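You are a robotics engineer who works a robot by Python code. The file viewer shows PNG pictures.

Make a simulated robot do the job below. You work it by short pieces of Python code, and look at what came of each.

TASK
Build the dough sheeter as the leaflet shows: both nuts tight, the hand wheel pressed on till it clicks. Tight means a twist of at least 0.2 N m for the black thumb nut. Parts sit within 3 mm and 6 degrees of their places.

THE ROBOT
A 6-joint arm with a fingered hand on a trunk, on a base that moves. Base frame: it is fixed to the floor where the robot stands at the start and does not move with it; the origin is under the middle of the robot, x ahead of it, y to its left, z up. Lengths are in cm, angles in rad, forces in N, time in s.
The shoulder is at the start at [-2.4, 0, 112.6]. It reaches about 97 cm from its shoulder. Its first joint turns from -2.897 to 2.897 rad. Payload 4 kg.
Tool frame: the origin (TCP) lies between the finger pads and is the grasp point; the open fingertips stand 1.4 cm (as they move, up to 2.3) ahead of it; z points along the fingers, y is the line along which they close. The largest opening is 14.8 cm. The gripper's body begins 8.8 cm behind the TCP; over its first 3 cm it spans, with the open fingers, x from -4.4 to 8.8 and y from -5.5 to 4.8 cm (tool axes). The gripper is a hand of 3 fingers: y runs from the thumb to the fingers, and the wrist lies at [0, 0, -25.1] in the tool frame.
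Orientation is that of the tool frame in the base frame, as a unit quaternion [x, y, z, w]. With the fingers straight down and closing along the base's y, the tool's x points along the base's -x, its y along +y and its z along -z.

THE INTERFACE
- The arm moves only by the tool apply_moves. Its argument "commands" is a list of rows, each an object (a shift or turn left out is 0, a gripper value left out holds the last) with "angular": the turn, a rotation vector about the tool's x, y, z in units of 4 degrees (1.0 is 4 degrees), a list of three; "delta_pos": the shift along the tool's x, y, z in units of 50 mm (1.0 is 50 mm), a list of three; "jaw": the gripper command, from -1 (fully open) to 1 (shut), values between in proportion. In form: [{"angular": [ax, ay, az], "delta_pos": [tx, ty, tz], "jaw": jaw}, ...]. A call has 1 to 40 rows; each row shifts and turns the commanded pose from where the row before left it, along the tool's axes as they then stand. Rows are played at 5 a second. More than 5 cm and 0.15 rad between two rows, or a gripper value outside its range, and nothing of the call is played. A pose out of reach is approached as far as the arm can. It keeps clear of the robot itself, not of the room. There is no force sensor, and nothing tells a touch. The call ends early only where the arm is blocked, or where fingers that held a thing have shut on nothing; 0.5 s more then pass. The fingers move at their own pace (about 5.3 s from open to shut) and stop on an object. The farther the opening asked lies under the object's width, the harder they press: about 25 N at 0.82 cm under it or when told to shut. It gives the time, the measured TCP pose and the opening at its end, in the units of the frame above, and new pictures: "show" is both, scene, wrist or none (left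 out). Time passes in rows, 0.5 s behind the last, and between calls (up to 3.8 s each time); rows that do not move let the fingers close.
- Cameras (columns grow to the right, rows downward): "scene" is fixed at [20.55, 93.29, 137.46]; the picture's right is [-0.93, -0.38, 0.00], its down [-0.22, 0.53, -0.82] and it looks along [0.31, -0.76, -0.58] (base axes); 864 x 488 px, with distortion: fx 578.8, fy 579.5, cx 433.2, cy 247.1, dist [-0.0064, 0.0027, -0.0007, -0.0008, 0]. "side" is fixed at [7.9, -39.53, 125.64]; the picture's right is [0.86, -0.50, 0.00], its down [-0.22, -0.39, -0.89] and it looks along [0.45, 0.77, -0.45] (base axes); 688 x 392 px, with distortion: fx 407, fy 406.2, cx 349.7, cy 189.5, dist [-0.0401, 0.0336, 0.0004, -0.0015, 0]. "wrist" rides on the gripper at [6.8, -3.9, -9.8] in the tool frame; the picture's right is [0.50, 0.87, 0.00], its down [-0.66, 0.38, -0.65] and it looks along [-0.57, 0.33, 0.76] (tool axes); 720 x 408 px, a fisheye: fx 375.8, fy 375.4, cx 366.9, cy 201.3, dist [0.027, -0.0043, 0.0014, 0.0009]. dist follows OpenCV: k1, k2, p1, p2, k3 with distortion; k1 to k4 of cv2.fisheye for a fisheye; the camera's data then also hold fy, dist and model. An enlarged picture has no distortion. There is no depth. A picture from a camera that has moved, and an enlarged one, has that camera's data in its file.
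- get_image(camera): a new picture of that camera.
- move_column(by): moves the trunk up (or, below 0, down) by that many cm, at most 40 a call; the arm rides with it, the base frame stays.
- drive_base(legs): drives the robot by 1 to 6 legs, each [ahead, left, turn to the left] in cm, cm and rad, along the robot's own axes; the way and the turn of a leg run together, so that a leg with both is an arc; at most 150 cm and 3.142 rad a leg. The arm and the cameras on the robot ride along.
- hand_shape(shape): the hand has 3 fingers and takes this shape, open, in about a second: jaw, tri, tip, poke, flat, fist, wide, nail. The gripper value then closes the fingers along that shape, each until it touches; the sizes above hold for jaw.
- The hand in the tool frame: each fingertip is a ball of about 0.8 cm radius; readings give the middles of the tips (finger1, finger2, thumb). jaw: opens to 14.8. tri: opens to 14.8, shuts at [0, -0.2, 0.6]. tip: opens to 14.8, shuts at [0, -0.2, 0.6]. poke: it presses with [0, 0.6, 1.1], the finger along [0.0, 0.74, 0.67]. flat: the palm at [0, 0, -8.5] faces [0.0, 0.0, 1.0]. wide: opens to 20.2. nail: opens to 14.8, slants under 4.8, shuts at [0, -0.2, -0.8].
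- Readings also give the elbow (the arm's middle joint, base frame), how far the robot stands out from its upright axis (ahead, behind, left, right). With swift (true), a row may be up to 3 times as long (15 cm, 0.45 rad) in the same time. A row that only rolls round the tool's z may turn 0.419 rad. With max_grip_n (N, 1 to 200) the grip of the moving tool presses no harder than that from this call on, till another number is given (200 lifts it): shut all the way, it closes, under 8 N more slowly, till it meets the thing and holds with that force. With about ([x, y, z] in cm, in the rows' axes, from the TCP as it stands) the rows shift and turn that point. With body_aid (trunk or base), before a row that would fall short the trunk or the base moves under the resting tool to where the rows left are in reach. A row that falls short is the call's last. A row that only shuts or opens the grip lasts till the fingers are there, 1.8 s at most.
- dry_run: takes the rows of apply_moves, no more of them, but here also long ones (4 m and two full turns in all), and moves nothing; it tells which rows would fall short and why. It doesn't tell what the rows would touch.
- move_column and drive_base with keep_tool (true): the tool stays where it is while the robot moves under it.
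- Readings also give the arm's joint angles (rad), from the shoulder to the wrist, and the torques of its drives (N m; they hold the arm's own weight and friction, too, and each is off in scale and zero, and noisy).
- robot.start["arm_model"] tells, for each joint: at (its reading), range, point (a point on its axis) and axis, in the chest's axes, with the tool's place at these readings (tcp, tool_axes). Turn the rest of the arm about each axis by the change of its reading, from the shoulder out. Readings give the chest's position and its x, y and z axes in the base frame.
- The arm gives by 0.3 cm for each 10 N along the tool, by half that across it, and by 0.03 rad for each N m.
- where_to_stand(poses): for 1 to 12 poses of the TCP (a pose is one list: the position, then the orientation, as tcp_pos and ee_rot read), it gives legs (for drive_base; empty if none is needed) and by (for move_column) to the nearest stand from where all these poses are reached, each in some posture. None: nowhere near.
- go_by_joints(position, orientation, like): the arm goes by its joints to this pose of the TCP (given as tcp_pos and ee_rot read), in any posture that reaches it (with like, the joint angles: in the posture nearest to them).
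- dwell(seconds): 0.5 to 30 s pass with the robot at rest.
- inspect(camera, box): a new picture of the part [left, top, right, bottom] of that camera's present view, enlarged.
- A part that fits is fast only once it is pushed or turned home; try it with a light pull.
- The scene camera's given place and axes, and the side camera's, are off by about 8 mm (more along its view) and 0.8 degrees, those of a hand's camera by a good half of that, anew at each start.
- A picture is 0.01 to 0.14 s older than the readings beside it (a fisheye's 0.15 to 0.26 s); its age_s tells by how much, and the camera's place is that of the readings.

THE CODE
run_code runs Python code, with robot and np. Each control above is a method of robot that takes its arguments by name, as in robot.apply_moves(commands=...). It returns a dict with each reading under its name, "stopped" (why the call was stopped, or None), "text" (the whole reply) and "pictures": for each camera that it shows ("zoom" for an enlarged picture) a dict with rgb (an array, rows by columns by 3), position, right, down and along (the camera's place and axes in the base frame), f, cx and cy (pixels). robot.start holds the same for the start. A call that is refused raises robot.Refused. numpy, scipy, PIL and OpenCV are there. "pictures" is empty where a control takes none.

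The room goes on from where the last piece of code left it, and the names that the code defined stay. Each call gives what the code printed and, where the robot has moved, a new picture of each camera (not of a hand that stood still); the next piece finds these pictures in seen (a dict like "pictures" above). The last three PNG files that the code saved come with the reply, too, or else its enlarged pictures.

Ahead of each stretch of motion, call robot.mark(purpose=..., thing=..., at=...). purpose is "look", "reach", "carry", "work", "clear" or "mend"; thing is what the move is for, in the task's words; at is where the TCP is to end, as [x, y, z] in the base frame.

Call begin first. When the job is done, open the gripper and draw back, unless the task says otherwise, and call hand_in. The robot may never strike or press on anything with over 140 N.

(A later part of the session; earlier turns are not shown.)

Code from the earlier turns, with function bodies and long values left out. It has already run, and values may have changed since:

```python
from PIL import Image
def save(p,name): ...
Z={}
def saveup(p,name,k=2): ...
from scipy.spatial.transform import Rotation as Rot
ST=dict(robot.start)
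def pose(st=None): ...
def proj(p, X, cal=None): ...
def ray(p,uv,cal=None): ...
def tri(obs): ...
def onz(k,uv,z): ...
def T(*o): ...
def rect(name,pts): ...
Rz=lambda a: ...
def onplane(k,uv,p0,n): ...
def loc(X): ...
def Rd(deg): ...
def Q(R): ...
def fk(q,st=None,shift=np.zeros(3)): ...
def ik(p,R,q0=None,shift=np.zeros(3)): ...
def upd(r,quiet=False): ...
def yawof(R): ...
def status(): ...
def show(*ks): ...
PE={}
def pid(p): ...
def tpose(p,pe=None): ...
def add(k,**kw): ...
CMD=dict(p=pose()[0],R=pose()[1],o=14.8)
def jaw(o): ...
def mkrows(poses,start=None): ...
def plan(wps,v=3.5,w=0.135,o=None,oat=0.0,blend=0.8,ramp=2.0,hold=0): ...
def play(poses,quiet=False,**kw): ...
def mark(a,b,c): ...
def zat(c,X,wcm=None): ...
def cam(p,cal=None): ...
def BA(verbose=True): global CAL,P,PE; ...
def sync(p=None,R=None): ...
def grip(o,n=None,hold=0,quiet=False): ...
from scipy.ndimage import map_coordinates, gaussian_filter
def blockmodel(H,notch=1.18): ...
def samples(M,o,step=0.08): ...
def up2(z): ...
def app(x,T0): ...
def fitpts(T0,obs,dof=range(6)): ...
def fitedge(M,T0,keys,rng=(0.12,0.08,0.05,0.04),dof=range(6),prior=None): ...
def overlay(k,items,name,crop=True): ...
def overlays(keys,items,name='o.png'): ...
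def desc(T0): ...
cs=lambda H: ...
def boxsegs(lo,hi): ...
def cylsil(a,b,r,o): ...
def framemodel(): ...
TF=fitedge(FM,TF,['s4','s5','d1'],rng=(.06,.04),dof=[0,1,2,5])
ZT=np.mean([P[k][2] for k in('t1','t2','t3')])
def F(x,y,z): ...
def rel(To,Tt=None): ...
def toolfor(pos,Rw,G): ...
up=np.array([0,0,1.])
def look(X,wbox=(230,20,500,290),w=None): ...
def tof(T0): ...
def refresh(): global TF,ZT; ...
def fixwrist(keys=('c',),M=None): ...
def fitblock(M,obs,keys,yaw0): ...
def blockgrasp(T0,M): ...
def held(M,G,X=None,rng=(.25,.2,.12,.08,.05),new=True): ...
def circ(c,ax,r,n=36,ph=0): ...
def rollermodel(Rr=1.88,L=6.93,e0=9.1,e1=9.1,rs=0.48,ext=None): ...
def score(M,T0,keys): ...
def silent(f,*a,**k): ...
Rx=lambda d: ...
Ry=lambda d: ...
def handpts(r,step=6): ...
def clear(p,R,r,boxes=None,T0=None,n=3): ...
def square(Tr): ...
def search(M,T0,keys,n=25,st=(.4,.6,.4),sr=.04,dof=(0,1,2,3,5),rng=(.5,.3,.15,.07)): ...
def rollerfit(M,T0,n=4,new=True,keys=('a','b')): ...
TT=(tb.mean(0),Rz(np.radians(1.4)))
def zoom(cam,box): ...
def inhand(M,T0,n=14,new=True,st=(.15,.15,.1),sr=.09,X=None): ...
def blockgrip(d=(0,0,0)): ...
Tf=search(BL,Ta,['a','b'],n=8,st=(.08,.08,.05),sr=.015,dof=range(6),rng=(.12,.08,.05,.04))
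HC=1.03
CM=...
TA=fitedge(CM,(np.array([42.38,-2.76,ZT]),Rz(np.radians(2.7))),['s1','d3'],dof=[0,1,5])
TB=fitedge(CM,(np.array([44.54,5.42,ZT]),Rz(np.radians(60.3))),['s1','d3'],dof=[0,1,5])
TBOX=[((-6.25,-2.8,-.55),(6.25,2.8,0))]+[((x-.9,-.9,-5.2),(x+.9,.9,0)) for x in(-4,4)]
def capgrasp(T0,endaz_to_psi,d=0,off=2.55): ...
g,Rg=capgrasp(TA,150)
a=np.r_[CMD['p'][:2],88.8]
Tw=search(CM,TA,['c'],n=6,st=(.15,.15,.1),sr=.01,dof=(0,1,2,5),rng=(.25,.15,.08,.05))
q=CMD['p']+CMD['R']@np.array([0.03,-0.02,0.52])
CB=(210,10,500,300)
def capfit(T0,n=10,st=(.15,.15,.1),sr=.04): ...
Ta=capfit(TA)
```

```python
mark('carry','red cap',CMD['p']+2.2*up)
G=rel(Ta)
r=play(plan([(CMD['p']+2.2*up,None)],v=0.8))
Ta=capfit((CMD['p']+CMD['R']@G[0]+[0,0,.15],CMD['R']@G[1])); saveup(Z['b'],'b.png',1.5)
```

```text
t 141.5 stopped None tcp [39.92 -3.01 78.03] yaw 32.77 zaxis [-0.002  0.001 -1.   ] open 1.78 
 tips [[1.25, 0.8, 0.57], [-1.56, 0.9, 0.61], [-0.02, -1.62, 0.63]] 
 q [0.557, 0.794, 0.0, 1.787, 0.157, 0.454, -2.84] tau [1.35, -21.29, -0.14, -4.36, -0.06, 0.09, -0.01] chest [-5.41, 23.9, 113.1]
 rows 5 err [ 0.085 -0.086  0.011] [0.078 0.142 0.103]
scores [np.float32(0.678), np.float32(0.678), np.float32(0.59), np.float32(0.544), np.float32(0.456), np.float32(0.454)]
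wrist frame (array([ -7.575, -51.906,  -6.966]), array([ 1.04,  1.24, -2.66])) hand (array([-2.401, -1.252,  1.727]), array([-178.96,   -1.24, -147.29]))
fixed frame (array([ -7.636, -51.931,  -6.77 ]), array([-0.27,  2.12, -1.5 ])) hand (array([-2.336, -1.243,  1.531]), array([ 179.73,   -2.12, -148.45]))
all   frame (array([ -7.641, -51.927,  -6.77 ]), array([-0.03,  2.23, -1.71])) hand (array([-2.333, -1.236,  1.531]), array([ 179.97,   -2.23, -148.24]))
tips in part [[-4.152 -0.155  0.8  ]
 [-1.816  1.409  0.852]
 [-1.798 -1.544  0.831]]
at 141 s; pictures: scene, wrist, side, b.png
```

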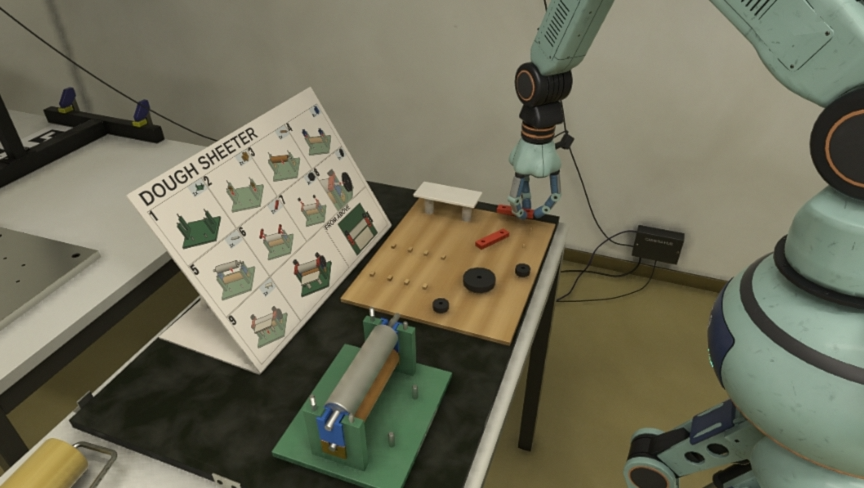

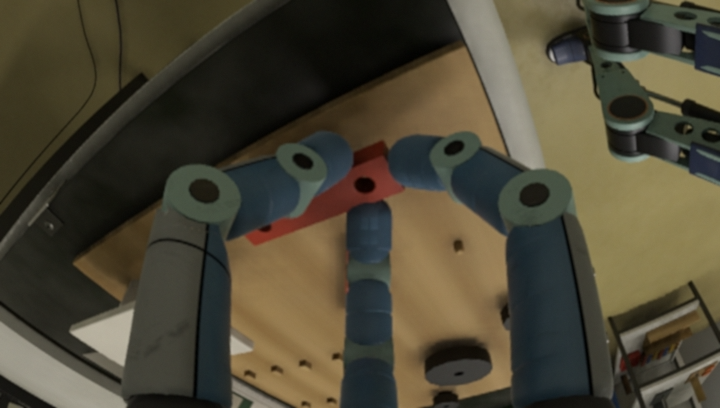

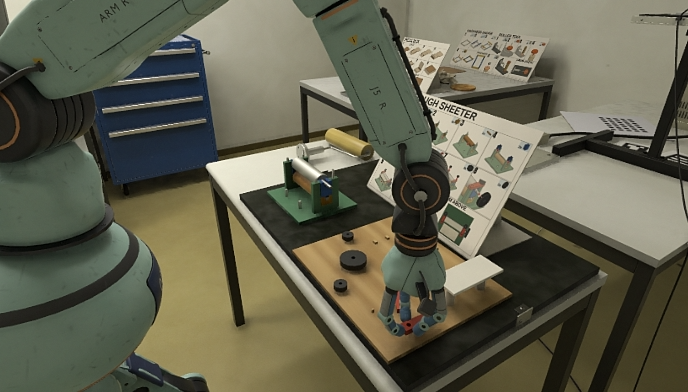

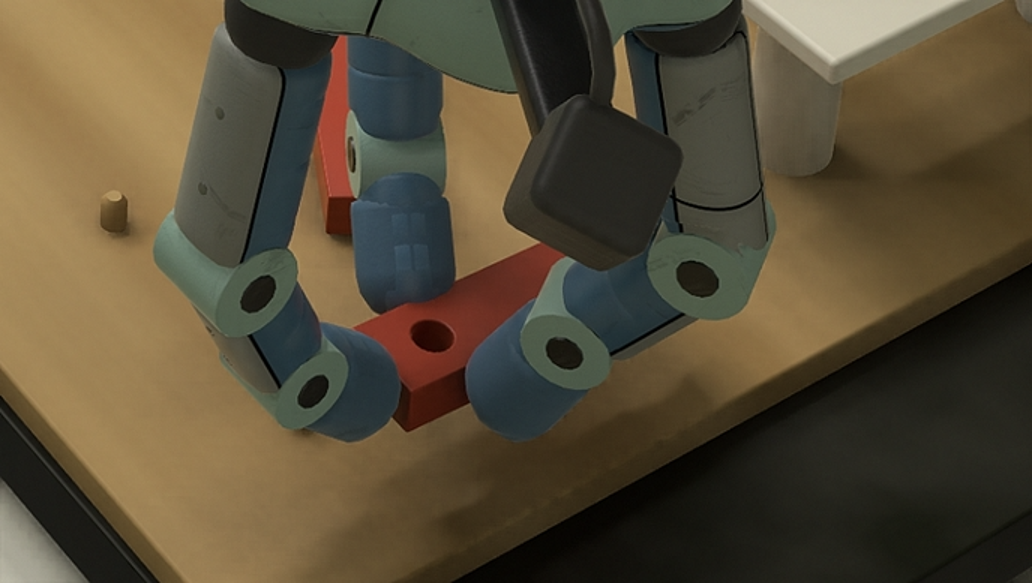

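```python
G=rel(Ta); yy=8.02
p1,R1=toolfor(F(0,yy,2.85),TF[1],G)
mark('carry','red cap',p1)
r=play(plan([(CMD['p']+[0,3,4],None,2.5),(np.r_[43,28,p1[2]+1.8],None,3.8),(p1+1.4*up,R1,3.8),(p1,None,0.8)],blend=0.7,ramp=2.5,hold=2))
def overlays(keys,items,name='o.png'):
    global NN
    NN=globals().get('NN',0)+1
    ims=[overlay(k,items,None) for k in keys]; h=max(i.shape[0] for i in ims)
    im=Image.fromarray(np.hstack([np.pad(i,((0,h-i.shape[0]),(0,4),(0,0))) for i in ims]))
    if im.width>1900: im=im.resize((1900,int(im.height*1900/im.width)),Image.LANCZOS)
    im.save(name)
Ta=capfit((F(0,yy,2.85),TF[1]))
```

```text
t 146.5 stopped None tcp [44.44 57.1  87.52] yaw 34.56 zaxis [ 0.034  0.006 -0.999] open 1.68 
 tips [[1.35, 0.82, 0.66], [-1.56, 0.9, 0.61], [-0.02, -1.62, 0.63]] 
 q [-0.63, 0.721, 0.0, 1.559, -0.141, 0.731, -1.449] tau [-1.89, -21.08, 0.07, -6.07, -0.02, -0.02, -0.04] chest [-5.42, 23.9, 113.1]
 rows 24 err [-0.239 -0.128 -0.015] [0.219 0.296 0.175]
scores [np.float32(0.817), np.float32(0.817), np.float32(0.817), np.float32(0.817), np.float32(0.817), np.float32(0.817)]
wrist frame (array([0.092, 8.084, 2.66 ]), array([ 1.44, -2.49, -0.76])) hand (array([-2.439, -1.226,  1.724]), array([-178.63,    0.27, -147.48]))
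fixed frame (array([-0.149,  8.154,  2.61 ]), array([ 0.39, -1.51, -1.23])) hand (array([-2.269, -1.039,  1.765]), array([-179.69,   -0.72, -147.01]))
all   frame (array([-0.161,  8.166,  2.611]), array([ 1.18, -1.83, -0.38])) hand (array([-2.265, -1.022,  1.764]), array([-178.87,   -0.4 , -147.86]))
tips in part [[-4.048 -0.342  1.082]
 [-1.627  1.275  1.117]
 [-1.59  -1.678  1.156]]
at 147 s; pictures: scene, wrist, side, a.png
```

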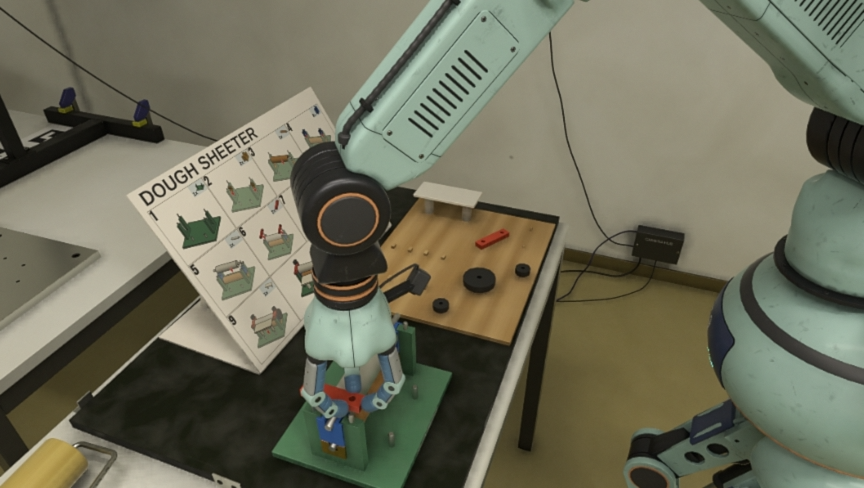

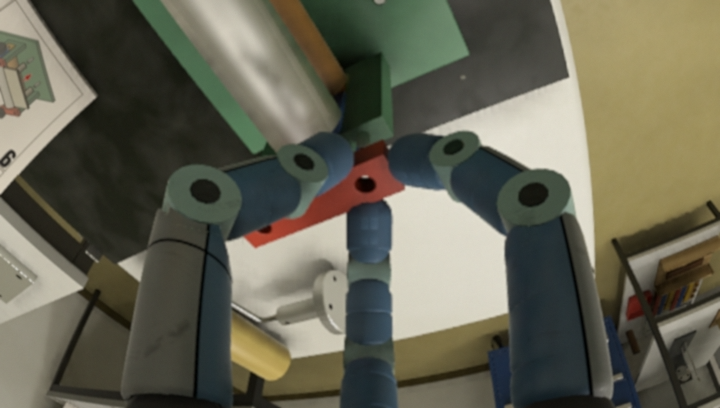

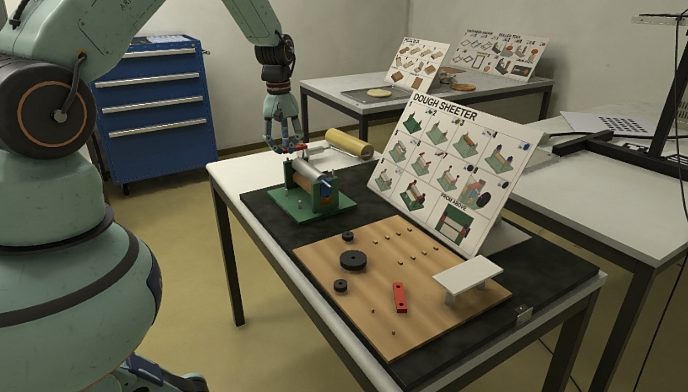

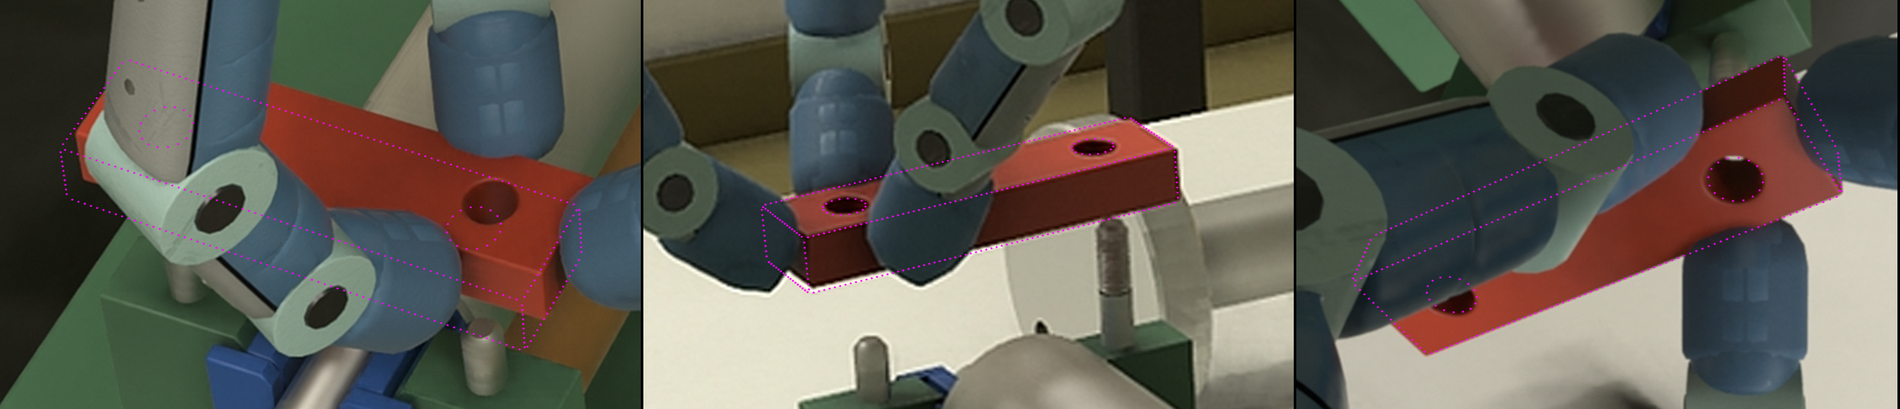

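```python
def inhand(M,T0,n=14,new=True,st=(.15,.15,.1),sr=.09,X=None):
    if new: look(T0[0]+[0,0,1.5] if X is None else X)
    cM=np.array([0,0,M.get('H',0)*.7]); M2=dict(M); M2['S']=M['S']-cM; M2['B']=M['B']-cM
    Tw=search(M2,(T0[0]+T0[1]@cM,T0[1]),['c'],n=n,st=st,sr=sr,dof=range(6),rng=(.3,.2,.12,.07,.05))
    Tf=search(M2,Tw,['a','b'],n=14,st=(.22,.22,.15),rng=(.3,.2,.1),dof=[0,1,2]); Tf=search(M2,Tf,['a','b'],n=5,st=(.04,.04,.04),sr=.015,dof=range(6),rng=(.15,.1,.06,.04))
    k=pid(Z['c']); PE[k]=PE.get(k,np.zeros(6))+np.r_[Tf[0]-Tw[0],0,0,0]
    Ta=silent(fitedge,M2,Tf,['a','b','c']); out=[(t-R@cM,R) for t,R in(Tw,Tf,Ta)]
    for nm,t in zip(('wrist','fixed','all  '),out): print(nm,'frame',desc(tof(t)),'hand',desc(rel(t)))
    G=rel(out[0]); print('tips in part',(np.array(ST['fingertips'])-G[0])@G[1]); overlays(['a','b','c'],[(M,out[2])],'a.png'); PE.pop(k); return out[2]
Ta=inhand(CM,(F(0,yy,2.85),TF[1]),n=3,new=False,sr=.03)
print([tof((P[k],np.eye(3)))[0] for k in('studL','pinL','studR','pinR')])
```

```text
scores [np.float32(0.817), np.float32(0.817), np.float32(0.782)]
scores [np.float32(0.77), np.float32(0.768), np.float32(0.765), np.float32(0.758), np.float32(0.757), np.float32(0.755)]
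scores [np.float32(0.907), np.float32(0.907), np.float32(0.906), np.float32(0.905), np.float32(0.895)]
wrist frame (array([0.092, 8.085, 2.66 ]), array([ 1.45, -2.49, -0.75])) hand (array([-2.439, -1.226,  1.724]), array([-178.61,    0.26, -147.49]))
fixed frame (array([-0.018,  8.357,  2.531]), array([ 0.49, -0.91,  0.37])) hand (array([-2.485, -0.933,  1.849]), array([-179.53,   -1.32, -148.61]))
all   frame (array([-0.04 ,  8.367,  2.53 ]), array([ 0.86, -0.98,  0.36])) hand (array([-2.471, -0.914,  1.85 ]), array([-179.16,   -1.25, -148.6 ]))
tips in part [[-4.29  -0.285  1.091]
 [-1.879  1.347  1.09 ]
 [-1.823 -1.605  1.142]]
[array([2.387, 7.94 , 2.251]), array([-2.38 ,  7.952,  1.114]), array([ 2.395, -7.997,  2.28 ]), array([-2.387, -7.989,  1.111])]
at 147 s; pictures: a.png
```

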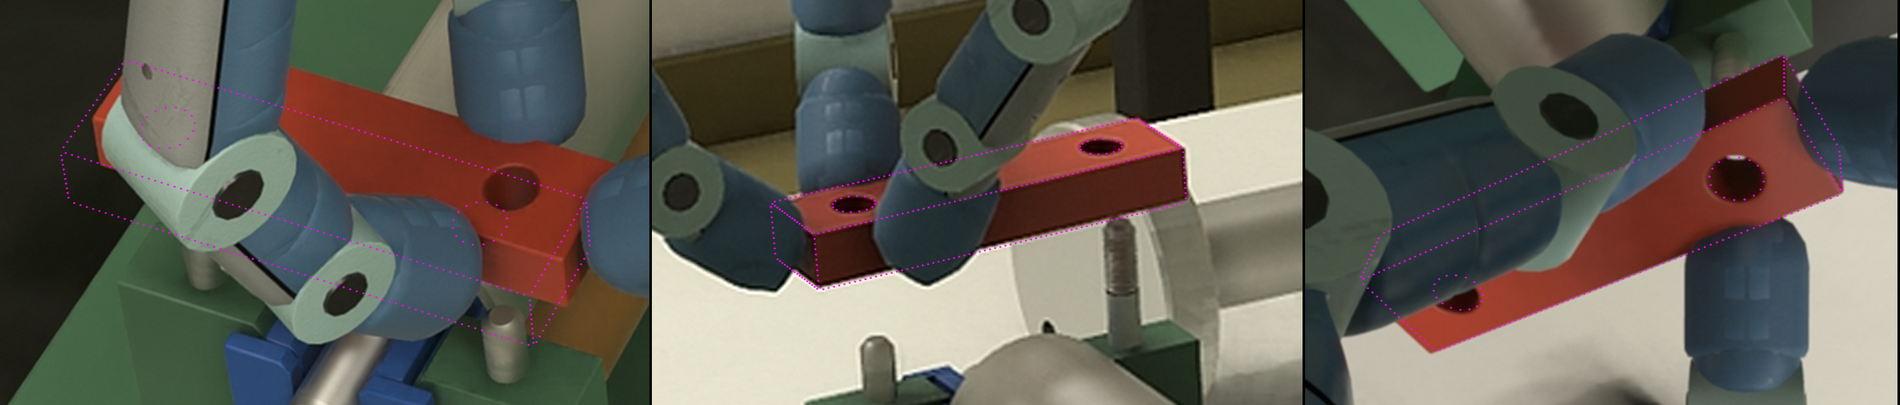

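```python
def grads(z):
    if '_g' not in z:
        im=gaussian_filter(up2(z),(1,1,0)); z['_g']=(np.gradient(im,axis=1),np.gradient(im,axis=0))
    return z['_g']
def grid(M,T0,keys,rad=0.6,step=0.025):
    a=np.arange(-rad,rad+1e-6,step); Dg=np.stack(np.meshgrid(a,a,a,indexing='ij'),-1).reshape(-1,3); tot=np.zeros(len(Dg))
    for k in keys:
        z=Z[k]; o=(cam(z)[0]-T0[0])@T0[1]; X,D=samples(M,o); W=T0[0]+X@T0[1].T
        u=proj(z,W); tn=proj(z,W+0.01*D@T0[1].T)-u; tn/=np.linalg.norm(tn,axis=1)[:,None]+1e-12; nn=np.c_[-tn[:,1],tn[:,0]]
        c=W.mean(0); sh=proj(z,c+Dg)-proj(z,c); m=int(np.abs(sh).max())+2; gx,gy=[np.pad(g,((m,m),(m,m),(0,0))) for g in grads(z)]; S=np.zeros((2*m+1,2*m+1)); n=0
        for (x,y),nv in zip(np.round(u).astype(int),nn):
            if 0<=x<gx.shape[1]-2*m and 0<=y<gx.shape[0]-2*m:
                S+=np.minimum(np.linalg.norm(gx[y:y+2*m+1,x:x+2*m+1]*nv[0]+gy[y:y+2*m+1,x:x+2*m+1]*nv[1],axis=2),0.35); n+=1
        tot+=map_coordinates(S/max(n,1),[sh[:,1]+m,sh[:,0]+m],order=1)
    return (T0[0]+Dg[tot.argmax()],T0[1])
def inhand(M,T0,n=14,new=True,st=(.15,.15,.1),sr=.09,X=None):
    if new: look(T0[0]+[0,0,1.5] if X is None else X)
    cM=np.array([0,0,M.get('H',0)*.7]); M2=dict(M); M2['S']=M['S']-cM; M2['B']=M['B']-cM
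    Tw=search(M2,(T0[0]+T0[1]@cM,T0[1]),['c'],n=n,st=st,sr=sr,dof=range(6),rng=(.3,.2,.12,.07,.05))
    Tf=grid(M2,Tw,['a','b']); Tf=search(M2,Tf,['a','b'],n=5,st=(.03,.03,.03),sr=.015,dof=range(6),rng=(.12,.08,.06,.04))
    k=pid(Z['c']); PE[k]=PE.get(k,np.zeros(6))+np.r_[Tf[0]-Tw[0],0,0,0]
    Ta=silent(fitedge,M2,Tf,['a','b','c']); out=[(t-R@cM,R) for t,R in(Tw,Tf,Ta)]
    for nm,t in zip(('wrist','fixed','all  '),out): print(nm,'frame',desc(tof(t)),'hand',desc(rel(t)))
    G=rel(out[0]); print('tips in part',(np.array(ST['fingertips'])-G[0])@G[1]); overlays(['a','b'],[(M,out[1])],'a.png'); PE.pop(k); return out[1]
Ta=inhand(CM,(F(0,yy,2.85),TF[1]),n=3,new=False,sr=.03)
```

```text
scores [np.float32(0.817), np.float32(0.817), np.float32(0.782)]
scores [np.float32(0.939), np.float32(0.937), np.float32(0.937), np.float32(0.935), np.float32(0.933)]
wrist frame (array([0.092, 8.085, 2.66 ]), array([ 1.45, -2.49, -0.75])) hand (array([-2.439, -1.226,  1.724]), array([-178.61,    0.26, -147.49]))
fixed frame (array([-0.29 ,  7.782,  2.761]), array([ 0.49, -1.06,  0.08])) hand (array([-1.958, -1.284,  1.608]), array([-179.54,   -1.17, -148.32]))
all   frame (array([-0.258,  7.821,  2.728]), array([ 0.43, -0.92,  0.62])) hand (array([-2.005, -1.267,  1.642]), array([-179.58,   -1.31, -148.86]))
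tips in part [[-4.29  -0.285  1.091]
 [-1.879  1.347  1.09 ]
 [-1.823 -1.605  1.142]]
at 147 s; pictures: a.png
```

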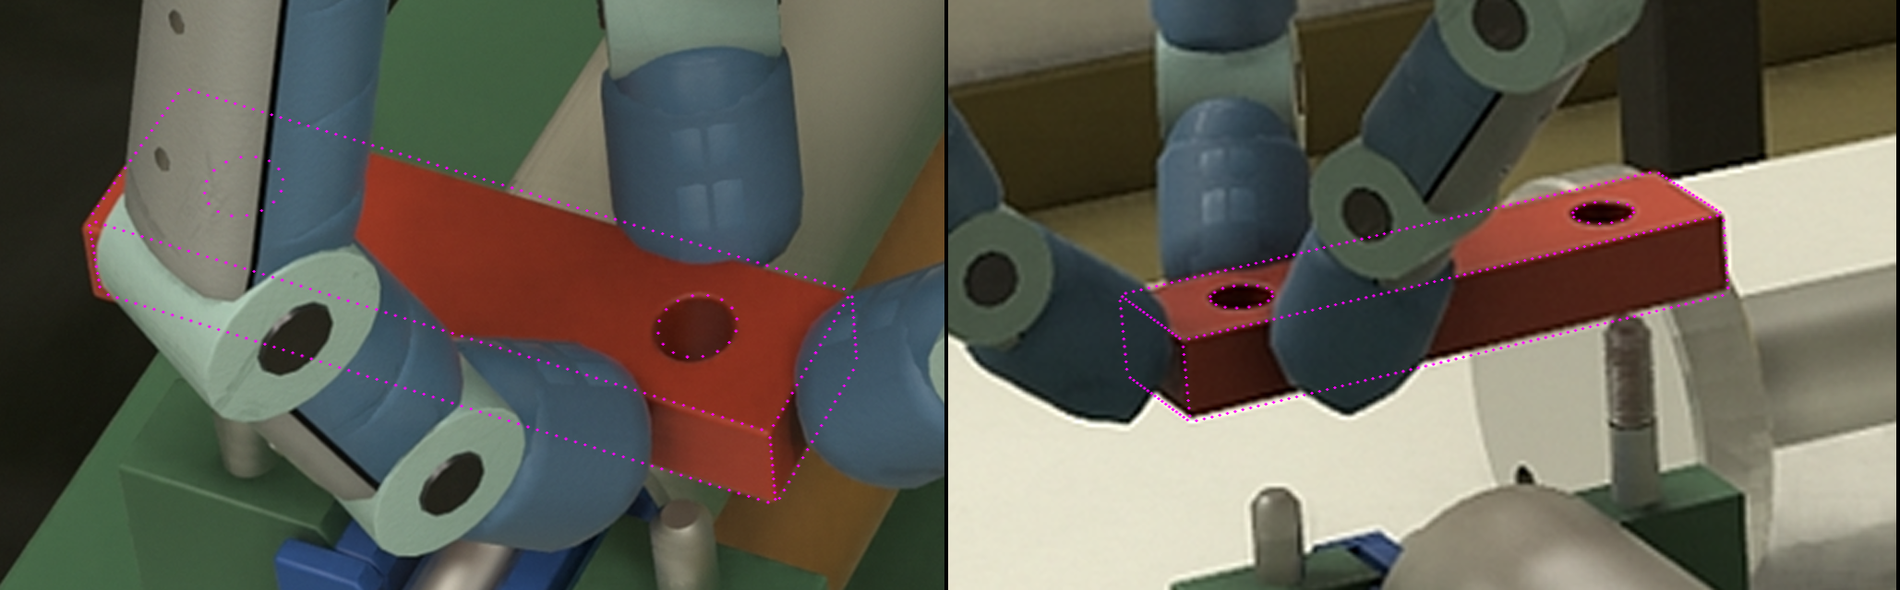

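```python
Ta=(F(-.26,7.81,2.735),TF[1]@Rot.from_euler('xyz',[.45,-.95,.5],degrees=True).as_matrix())
G=rel(Ta); yy=7.96
W=[toolfor(F(0,yy,2.55),TF[1],G)+(0.22,),toolfor(F(0,yy,1.45),TF[1],G)+(0.3,)]
mark('carry','red cap',W[-1][0])
r=play(plan(W,w=0.03,blend=0.3,hold=0))
Ta=capfit((F(0.3,yy+.25,1.4),TF[1]),n=4,sr=.03)
```

```text
t 148.2 stopped None tcp [44.76 57.19 86.32] yaw 34.31 zaxis [ 0.024 -0.009 -1.   ] open 1.68 
 tips [[1.35, 0.82, 0.66], [-1.56, 0.9, 0.61], [-0.02, -1.62, 0.63]] 
 q [-0.63, 0.757, 0.0, 1.524, -0.147, 0.745, -1.438] tau [-1.79, -22.14, 0.13, -6.21, -0.03, 0.0, -0.07] chest [-5.41, 23.9, 113.1]
 rows 8 err [-0.196 -0.234  0.03 ] [-0.169 -0.064  0.411]
scores [np.float32(0.808), np.float32(0.808), np.float32(0.808), np.float32(0.808)]
scores [np.float32(0.986), np.float32(0.986), np.float32(0.986), np.float32(0.985), np.float32(0.985)]
wrist frame (array([0.337, 8.202, 1.401]), array([ 0.69, -1.37, -1.15])) hand (array([-2.411, -1.243,  1.69 ]), array([-178.9 ,    0.08, -147.58]))
fixed frame (array([0.03 , 8.002, 1.53 ]), array([-0.32, -0.14,  0.62])) hand (array([-2.047, -1.257,  1.557]), array([-179.87,   -1.13, -149.36]))
all   frame (array([0.011, 8.005, 1.536]), array([-0.23, -0.05, -0.01])) hand (array([-2.032, -1.245,  1.55 ]), array([-179.79,   -1.23, -148.72]))
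tips in part [[-4.279 -0.255  1.041]
 [-1.866  1.373  1.057]
 [-1.815 -1.579  1.093]]
at 148 s; pictures: scene, wrist, side, a.png
```

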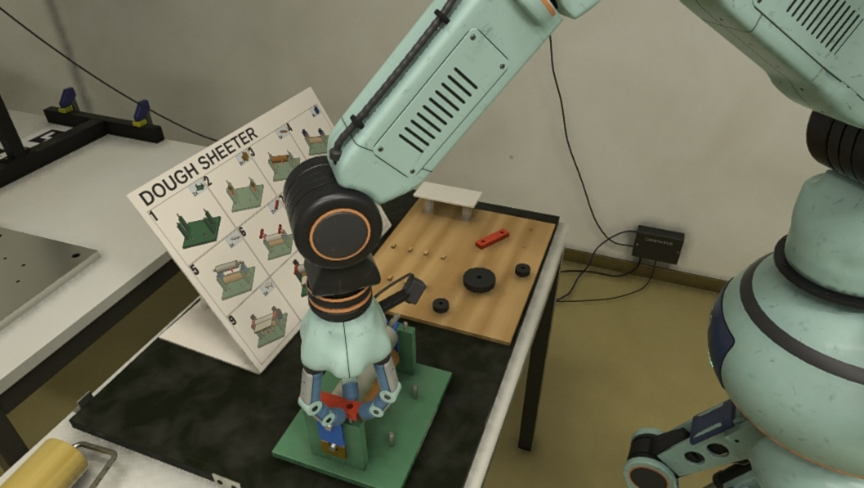

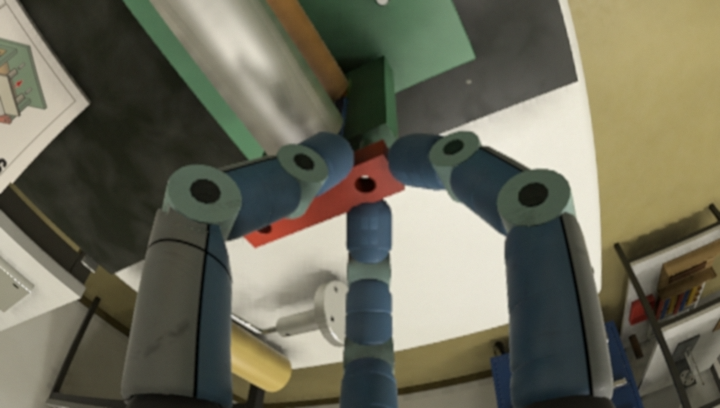

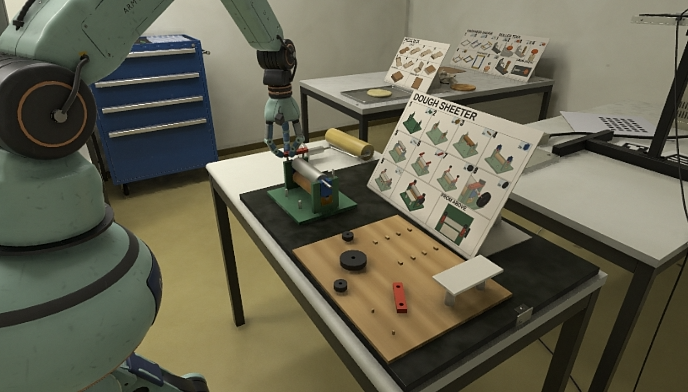

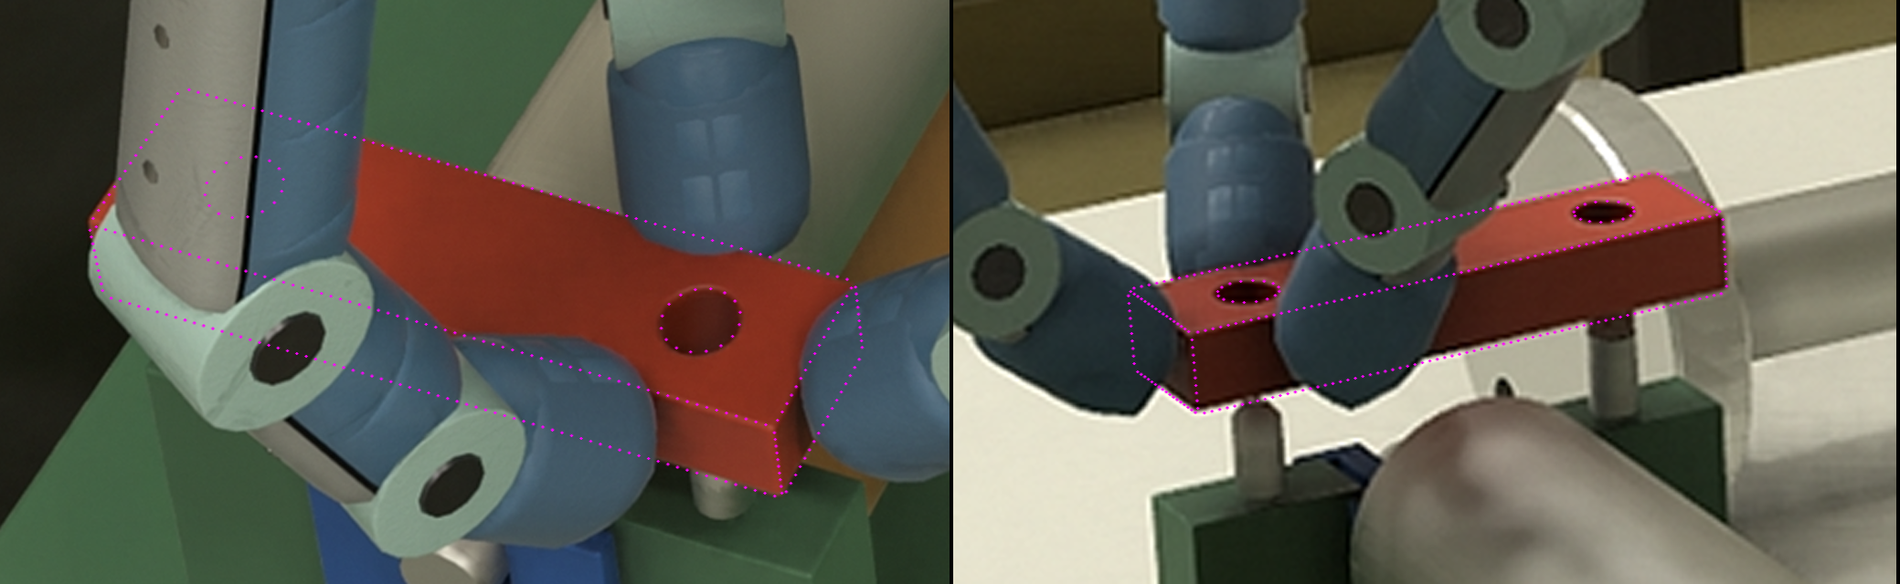

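```python
print(desc(tof(Tf)) if 'Tf' in globals() else None)
p=CMD['p']+[0,0,-1.3]
mark('carry','red cap',p)
play(plan([(p,None)],v=0.4,hold=2,ramp=1))
Tc=capfit((F(0.01,8.0,0.23),TF[1]))
```

```text
(array([-0.261,  7.836,  0.38 ]), array([-4.65, -0.08, -1.08]))
t 149.7 stopped None tcp [44.74 57.35 85.15] yaw 34.31 zaxis [ 0.024 -0.009 -1.   ] open 1.67 
 tips [[1.35, 0.82, 0.66], [-1.56, 0.9, 0.61], [-0.02, -1.62, 0.63]] 
 q [-0.63, 0.782, 0.0, 1.522, -0.15, 0.724, -1.433] tau [-1.68, -22.46, -0.07, -5.89, -0.03, -0.11, -0.05] chest [-5.42, 23.9, 113.1]
 rows 7 err [-0.216 -0.074  0.16 ] [-0.169 -0.064  0.411]
scores [np.float32(0.773), np.float32(0.773), np.float32(0.773), np.float32(0.772), np.float32(0.756), np.float32(0.756)]
scores [np.float32(0.88), np.float32(0.88), np.float32(0.88), np.float32(0.879), np.float32(0.879)]
wrist frame (array([0.299, 8.139, 0.177]), array([-0.17, -1.18, -1.05])) hand (array([-2.347, -1.278,  1.614]), array([-179.76,   -0.11, -147.68]))
fixed frame (array([-0.02 ,  8.045,  0.253]), array([-0.08, -0.44,  0.31])) hand (array([-2.027, -1.195,  1.532]), array([-179.64,   -0.83, -149.05]))
all   frame (array([-0.028,  8.042,  0.254]), array([-0.57, -0.29, -0.23])) hand (array([-2.018, -1.193,  1.531]), array([ 179.86,   -0.99, -148.51]))
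tips in part [[-4.248 -0.2    0.947]
 [-1.832  1.424  0.994]
 [-1.786 -1.529  0.987]]
at 150 s; pictures: scene, wrist, side, a.png
```

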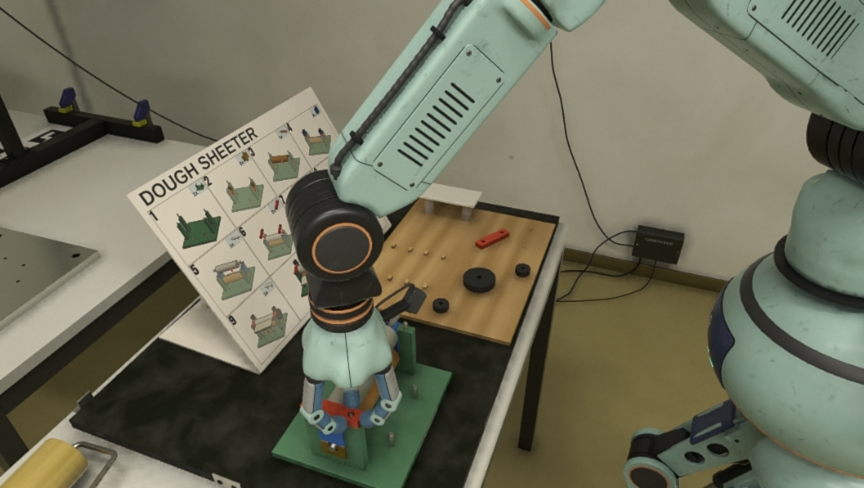

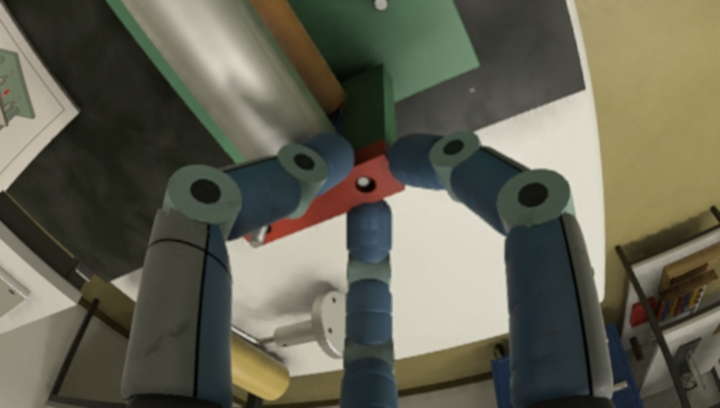

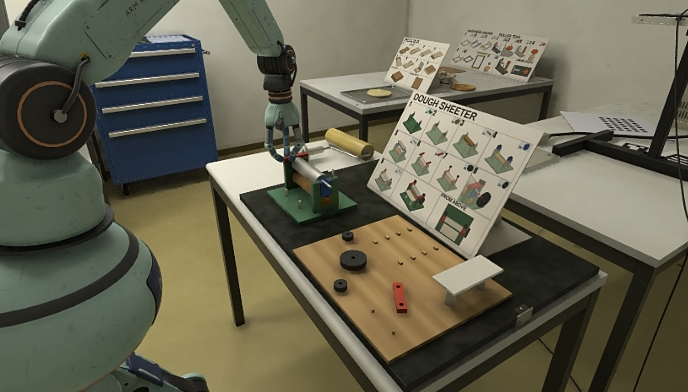

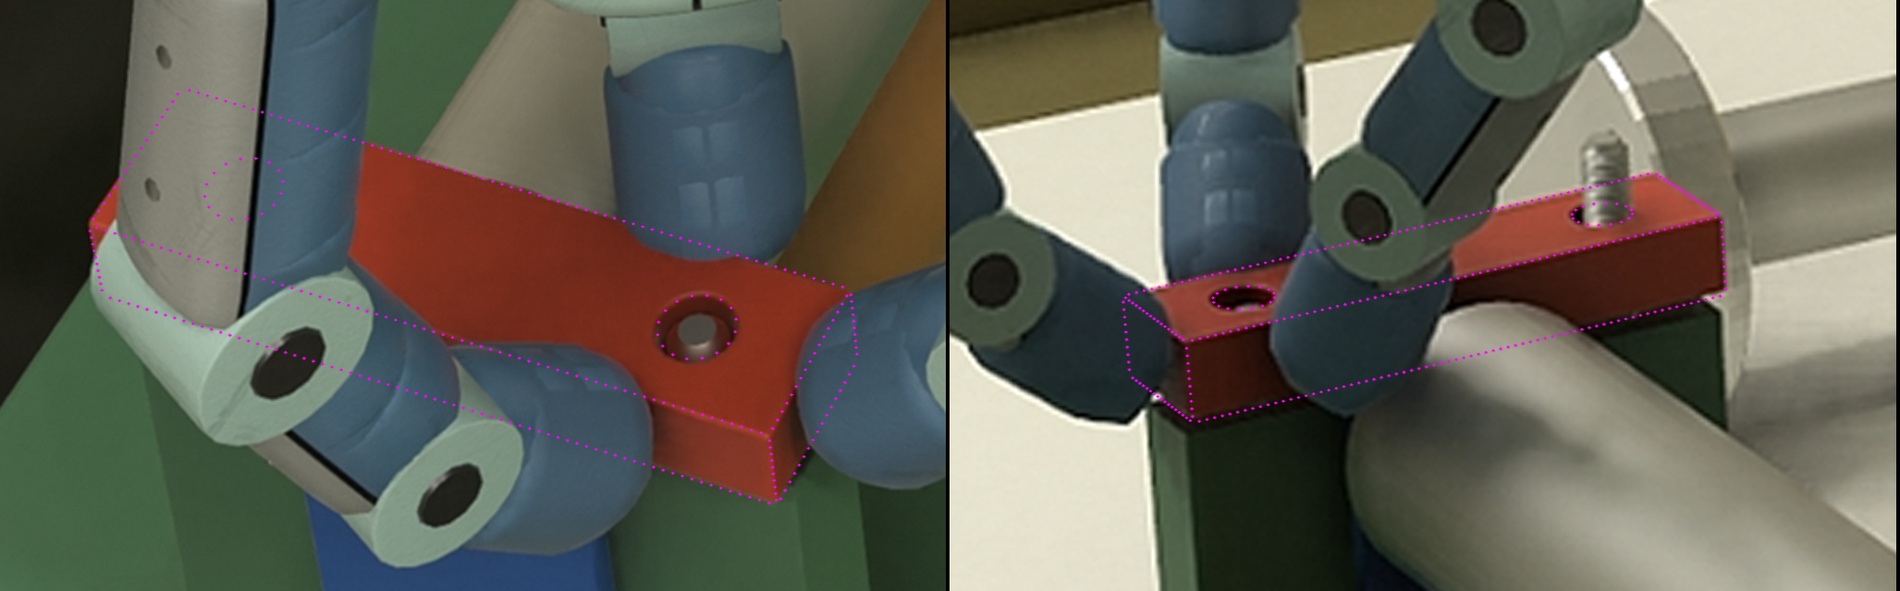

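```python
TB2=(TB[0],Rz(np.pi)@TB[1])
for nm,T0 in (('240end',TB),('60end',TB2)):
    for d in (-14,-10,-6,0,6,10,14):
        g,Rg=capgrasp(T0,30,d); print(nm,d,g.round(2),round(yawof(Rg),1),clear(g,Rg,2.45,TBOX,TT,2))
print(CM.keys())
```

```text
240end -14 [43.1   3.35 75.99] -163.7 [('f1 knuckle', -0.11), ('f1 link0', -0.01)]
240end -10 [43.15  3.3  75.99] -159.7 [('f1 knuckle', -0.19), ('f1 link0', -0.12)]
240end -6 [43.2   3.26 75.99] -155.7 [('f1 link0', -0.2), ('f1 knuckle', -0.16)]
240end 0 [43.29  3.21 75.99] -149.7 [('f1 knuckle', -0.28), ('f1 link0', -0.17)]
240end 6 [43.38  3.16 75.99] -143.7 [('f1 knuckle', -0.2), ('f1 link0', 0.17)]
240end 10 [43.44  3.14 75.99] -139.7 [('f1 knuckle', 0.03), ('f1 link0', 0.48)]
240end 14 [43.5   3.11 75.99] -135.7 [('f1 knuckle', 0.34), ('f1 link0', 0.81)]
60end -14 [46.    7.5  75.99] 16.3 [('th knuckle', 0.38), ('th link0', 0.84)]
60end -10 [45.95  7.54 75.99] 20.3 [('th knuckle', 0.1), ('th link0', 0.53)]
60end -6 [45.9   7.58 75.99] 24.3 [('th knuckle', -0.14), ('th link0', 0.25)]
60end 0 [45.81  7.64 75.99] 30.3 [('th knuckle', -0.33), ('th link0', -0.12)]
60end 6 [45.72  7.68 75.99] 36.3 [('th link0', -0.26), ('th link1', -0.14)]
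60end 10 [45.66  7.71 75.99] 40.3 [('th knuckle', -0.23), ('th link0', -0.14)]
60end 14 [45.59  7.73 75.99] 44.3 [('th knuckle', -0.17), ('th link0', 0.09)]
dict_keys(['S', 'B', 'H'])
at 150 s; pictures: none, as the robot has not moved
```

```python
p0=CMD['p'].copy()
mark('clear','red cap',p0+[0,0,4])
play([(p0+[0,0,-0.08],CMD['R'],None)],quiet=True)
grip(2.6,quiet=True)
g,Rg=capgrasp(TB2,30,-14)
play(plan([(p0+[0,0,1.0],None,0.7),(p0+[0,0,4.2],None,2)],ramp=1),quiet=True)
Z['a']=zat('scene',F(0,8,0.5)); Z['b']=zat('side',F(0,8,0.5))
TcA=silent(search,CM,(F(0,8,0.05),TF[1]),['a','b'],n=5,st=(.05,.05,.08),sr=.015,dof=range(6),rng=(.15,.08,.06,.04))
print(desc(tof(TcA))); overlays(['a','b'],[(CM,TcA)],'a.png')
```

```text
(array([ 0.013,  7.935, -0.017]), array([ 0.25, -0.07, -1.31]))
at 153 s; pictures: scene, wrist, side, a.png
```

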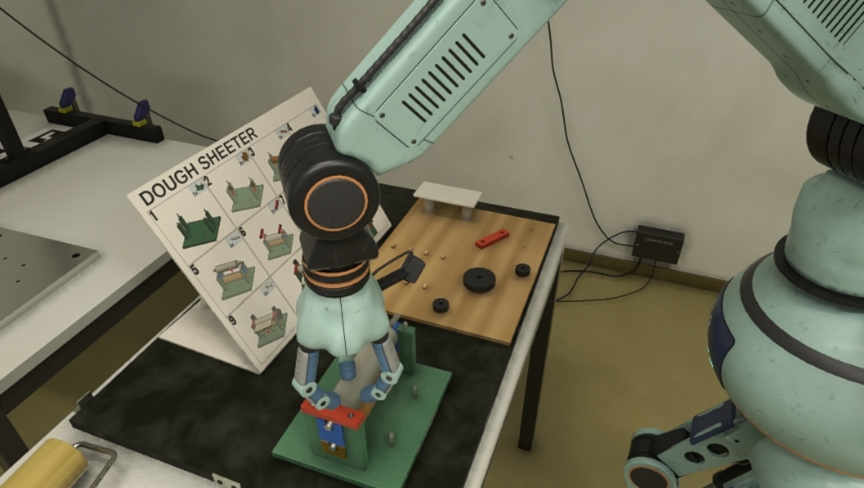

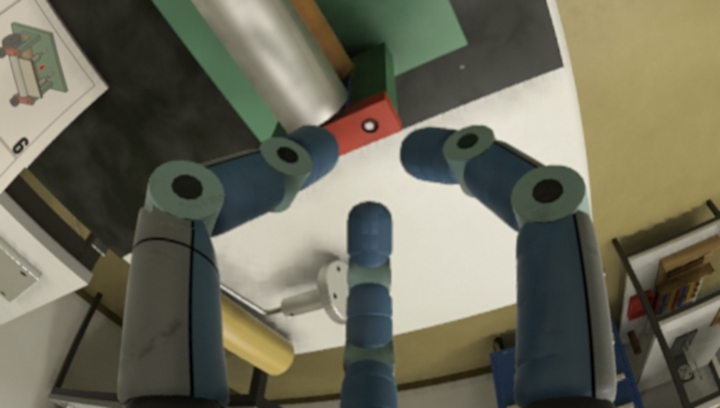

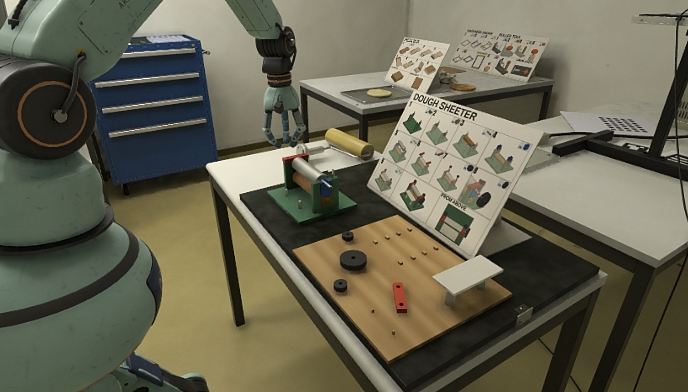

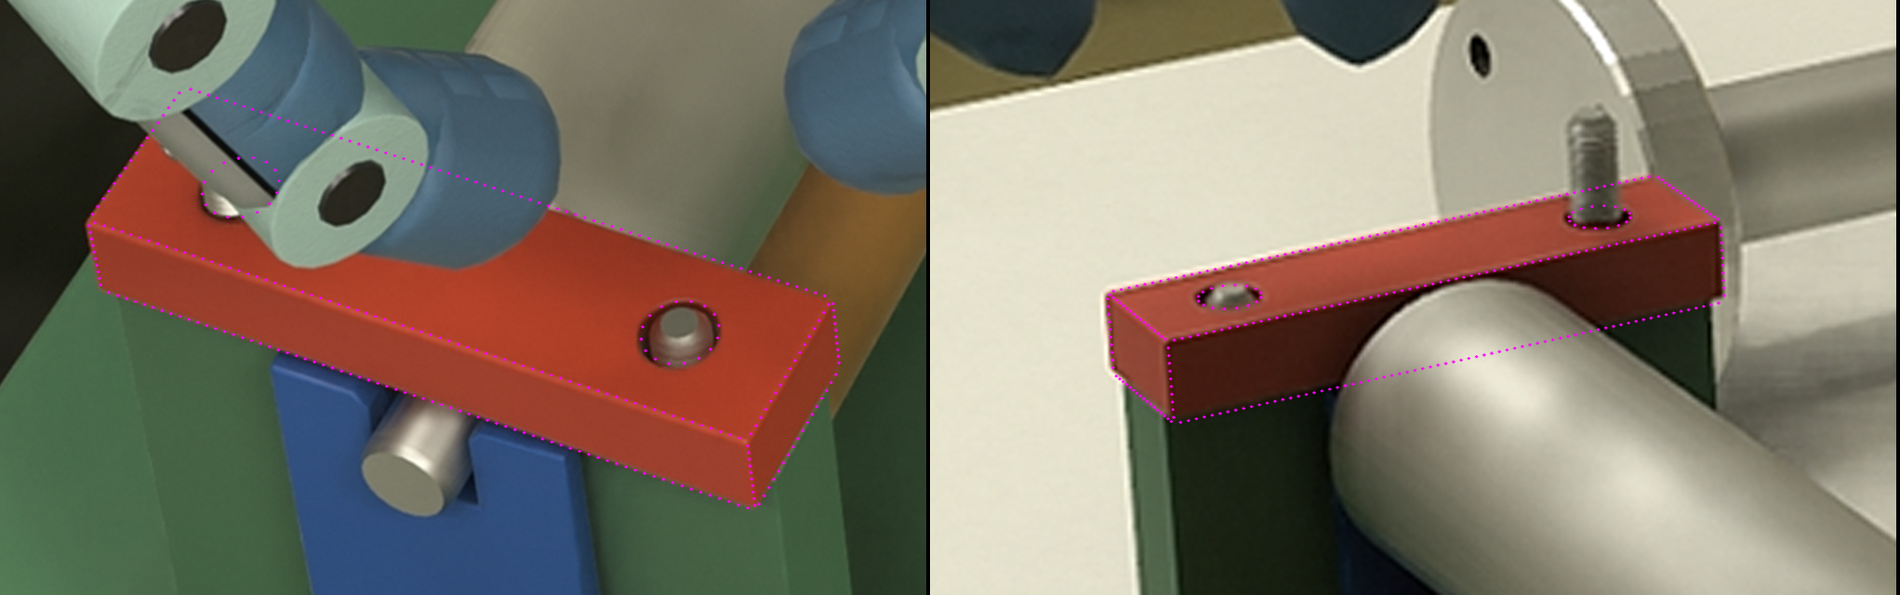

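```python
mark('reach','red cap',g)
ps=plan([((45.5,33,88.8),Rd(26)),(g+[-0.3,0.6,6.5],Rg),(g+[0,0,1.4],Rg,1.6)],o=3.5,hold=2)
play(ps)
look(TB[0]+[0,0,1],wbox=(200,0,560,270))
Tw=silent(search,CM,TB,['c'],n=8,st=(.2,.2,.1),sr=.02,dof=(0,1,5),rng=(.3,.2,.12,.07,.05))
print(desc(Tw),desc(TB)); Gw=rel(Tw); print('tips in part',(np.array(ST['fingertips'])-Gw[0])@Gw[1])
overlays(['b','c'],[(CM,Tw)],'a.png')
```

```text
t 157.7 stopped None tcp [45.97  7.43 77.41] yaw 16.80 zaxis [-0.004  0.001 -1.   ] open 3.41 
 tips [[2.18, 1.34, 0.58], [-2.19, 1.34, 0.63], [0.02, -2.45, 0.56]] 
 q [0.321, 0.812, 0.0, 1.744, 0.093, 0.466, -2.267] tau [0.81, -20.94, -0.1, -4.74, -0.01, 0.15, -0.1] chest [-5.42, 23.9, 113.1]
 rows 22 err [-0.03  -0.066  0.021] [0.081 0.243 0.465]
(array([44.646,  5.32 , 74.569]), array([ 0.  ,  0.  , 60.06])) (array([44.548,  5.421, 74.569]), array([ 0.  ,  0.  , 60.33]))
tips in part [[ 1.912  2.388  2.24 ]
 [ 5.07  -0.633  2.19 ]
 [ 0.853 -1.844  2.26 ]]
at 158 s; pictures: scene, wrist, side, a.png
```

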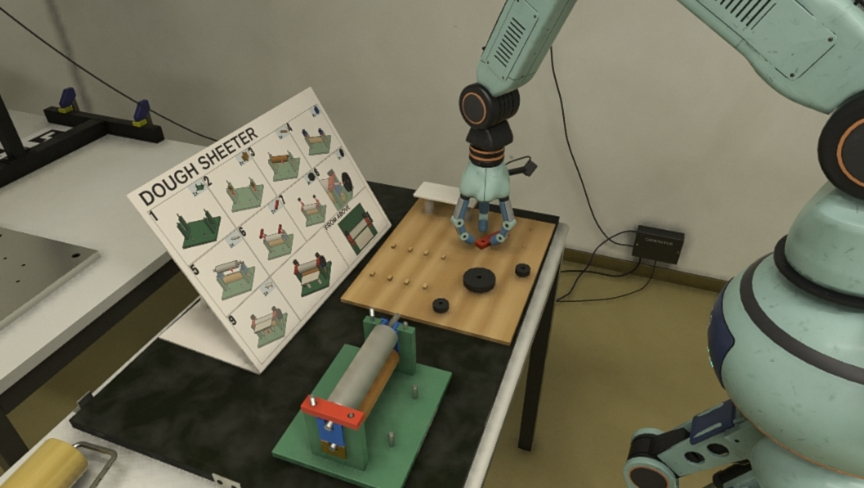

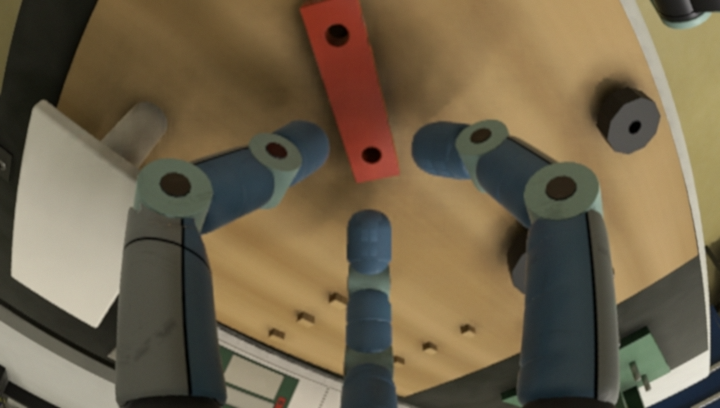

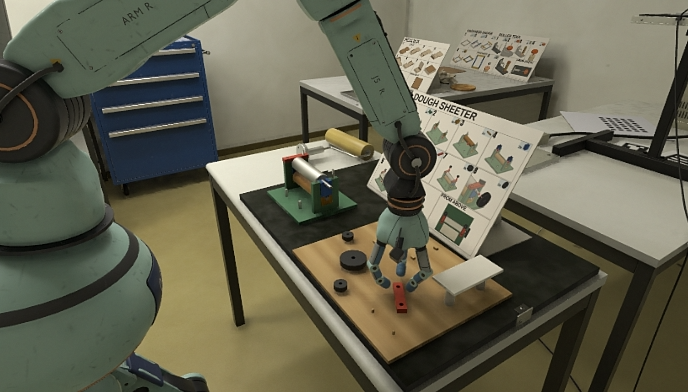

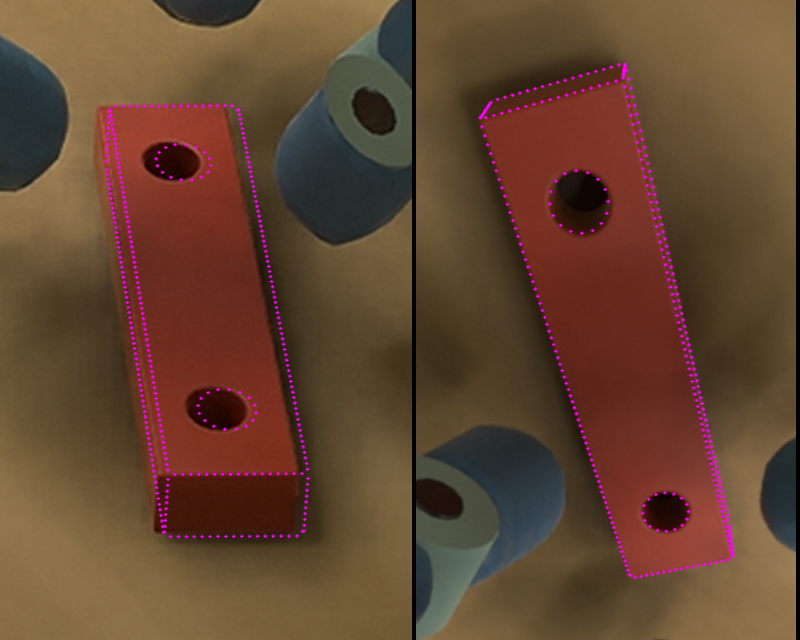

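```python
gB=g-0.15*TB[1][:,1]+[0,0,0.07]
play(plan([(gB,None)],v=0.7,ramp=1,hold=1),quiet=True)
grip(0,6,hold=2)
look(TB[0]+[0,0,1],wbox=(200,0,560,270))
Tg=(gB-2.45*Rz(np.radians(46.3))[:,0]+[0,0,ZT-gB[2]],Rz(np.radians(46.3)))
Tw=silent(search,CM,Tg,['c'],n=12,st=(.2,.2,.1),sr=.1,dof=(0,1,2,5),rng=(.3,.2,.12,.07,.05))
print(desc(Tw)); Gw=rel(Tw); print('tips in part',(np.array(ST['fingertips'])-Gw[0])@Gw[1])
overlays(['b','c'],[(CM,Tw)],'a.png')
```

```text
t 160.2 stopped None tcp [46.03  7.33 76.26] yaw 16.80 zaxis [-0.004  0.001 -1.   ] open 1.84 
 tips [[1.55, 0.94, 0.56], [-1.23, 0.73, 0.48], [-0.01, -1.45, 0.52]] 
 q [0.319, 0.841, 0.0, 1.728, 0.094, 0.452, -2.267] tau [0.66, -21.22, -0.21, -4.5, -0.02, 0.06, -0.04] chest [-5.42, 23.9, 113.1]
(array([44.187,  5.294, 74.621]), array([ 0.  ,  0.  , 51.81]))
tips in part [[ 2.157  1.453  0.878]
 [ 4.299 -0.331  0.958]
 [ 2.041 -1.398  0.918]]
at 160 s; pictures: scene, wrist, side, a.png
```

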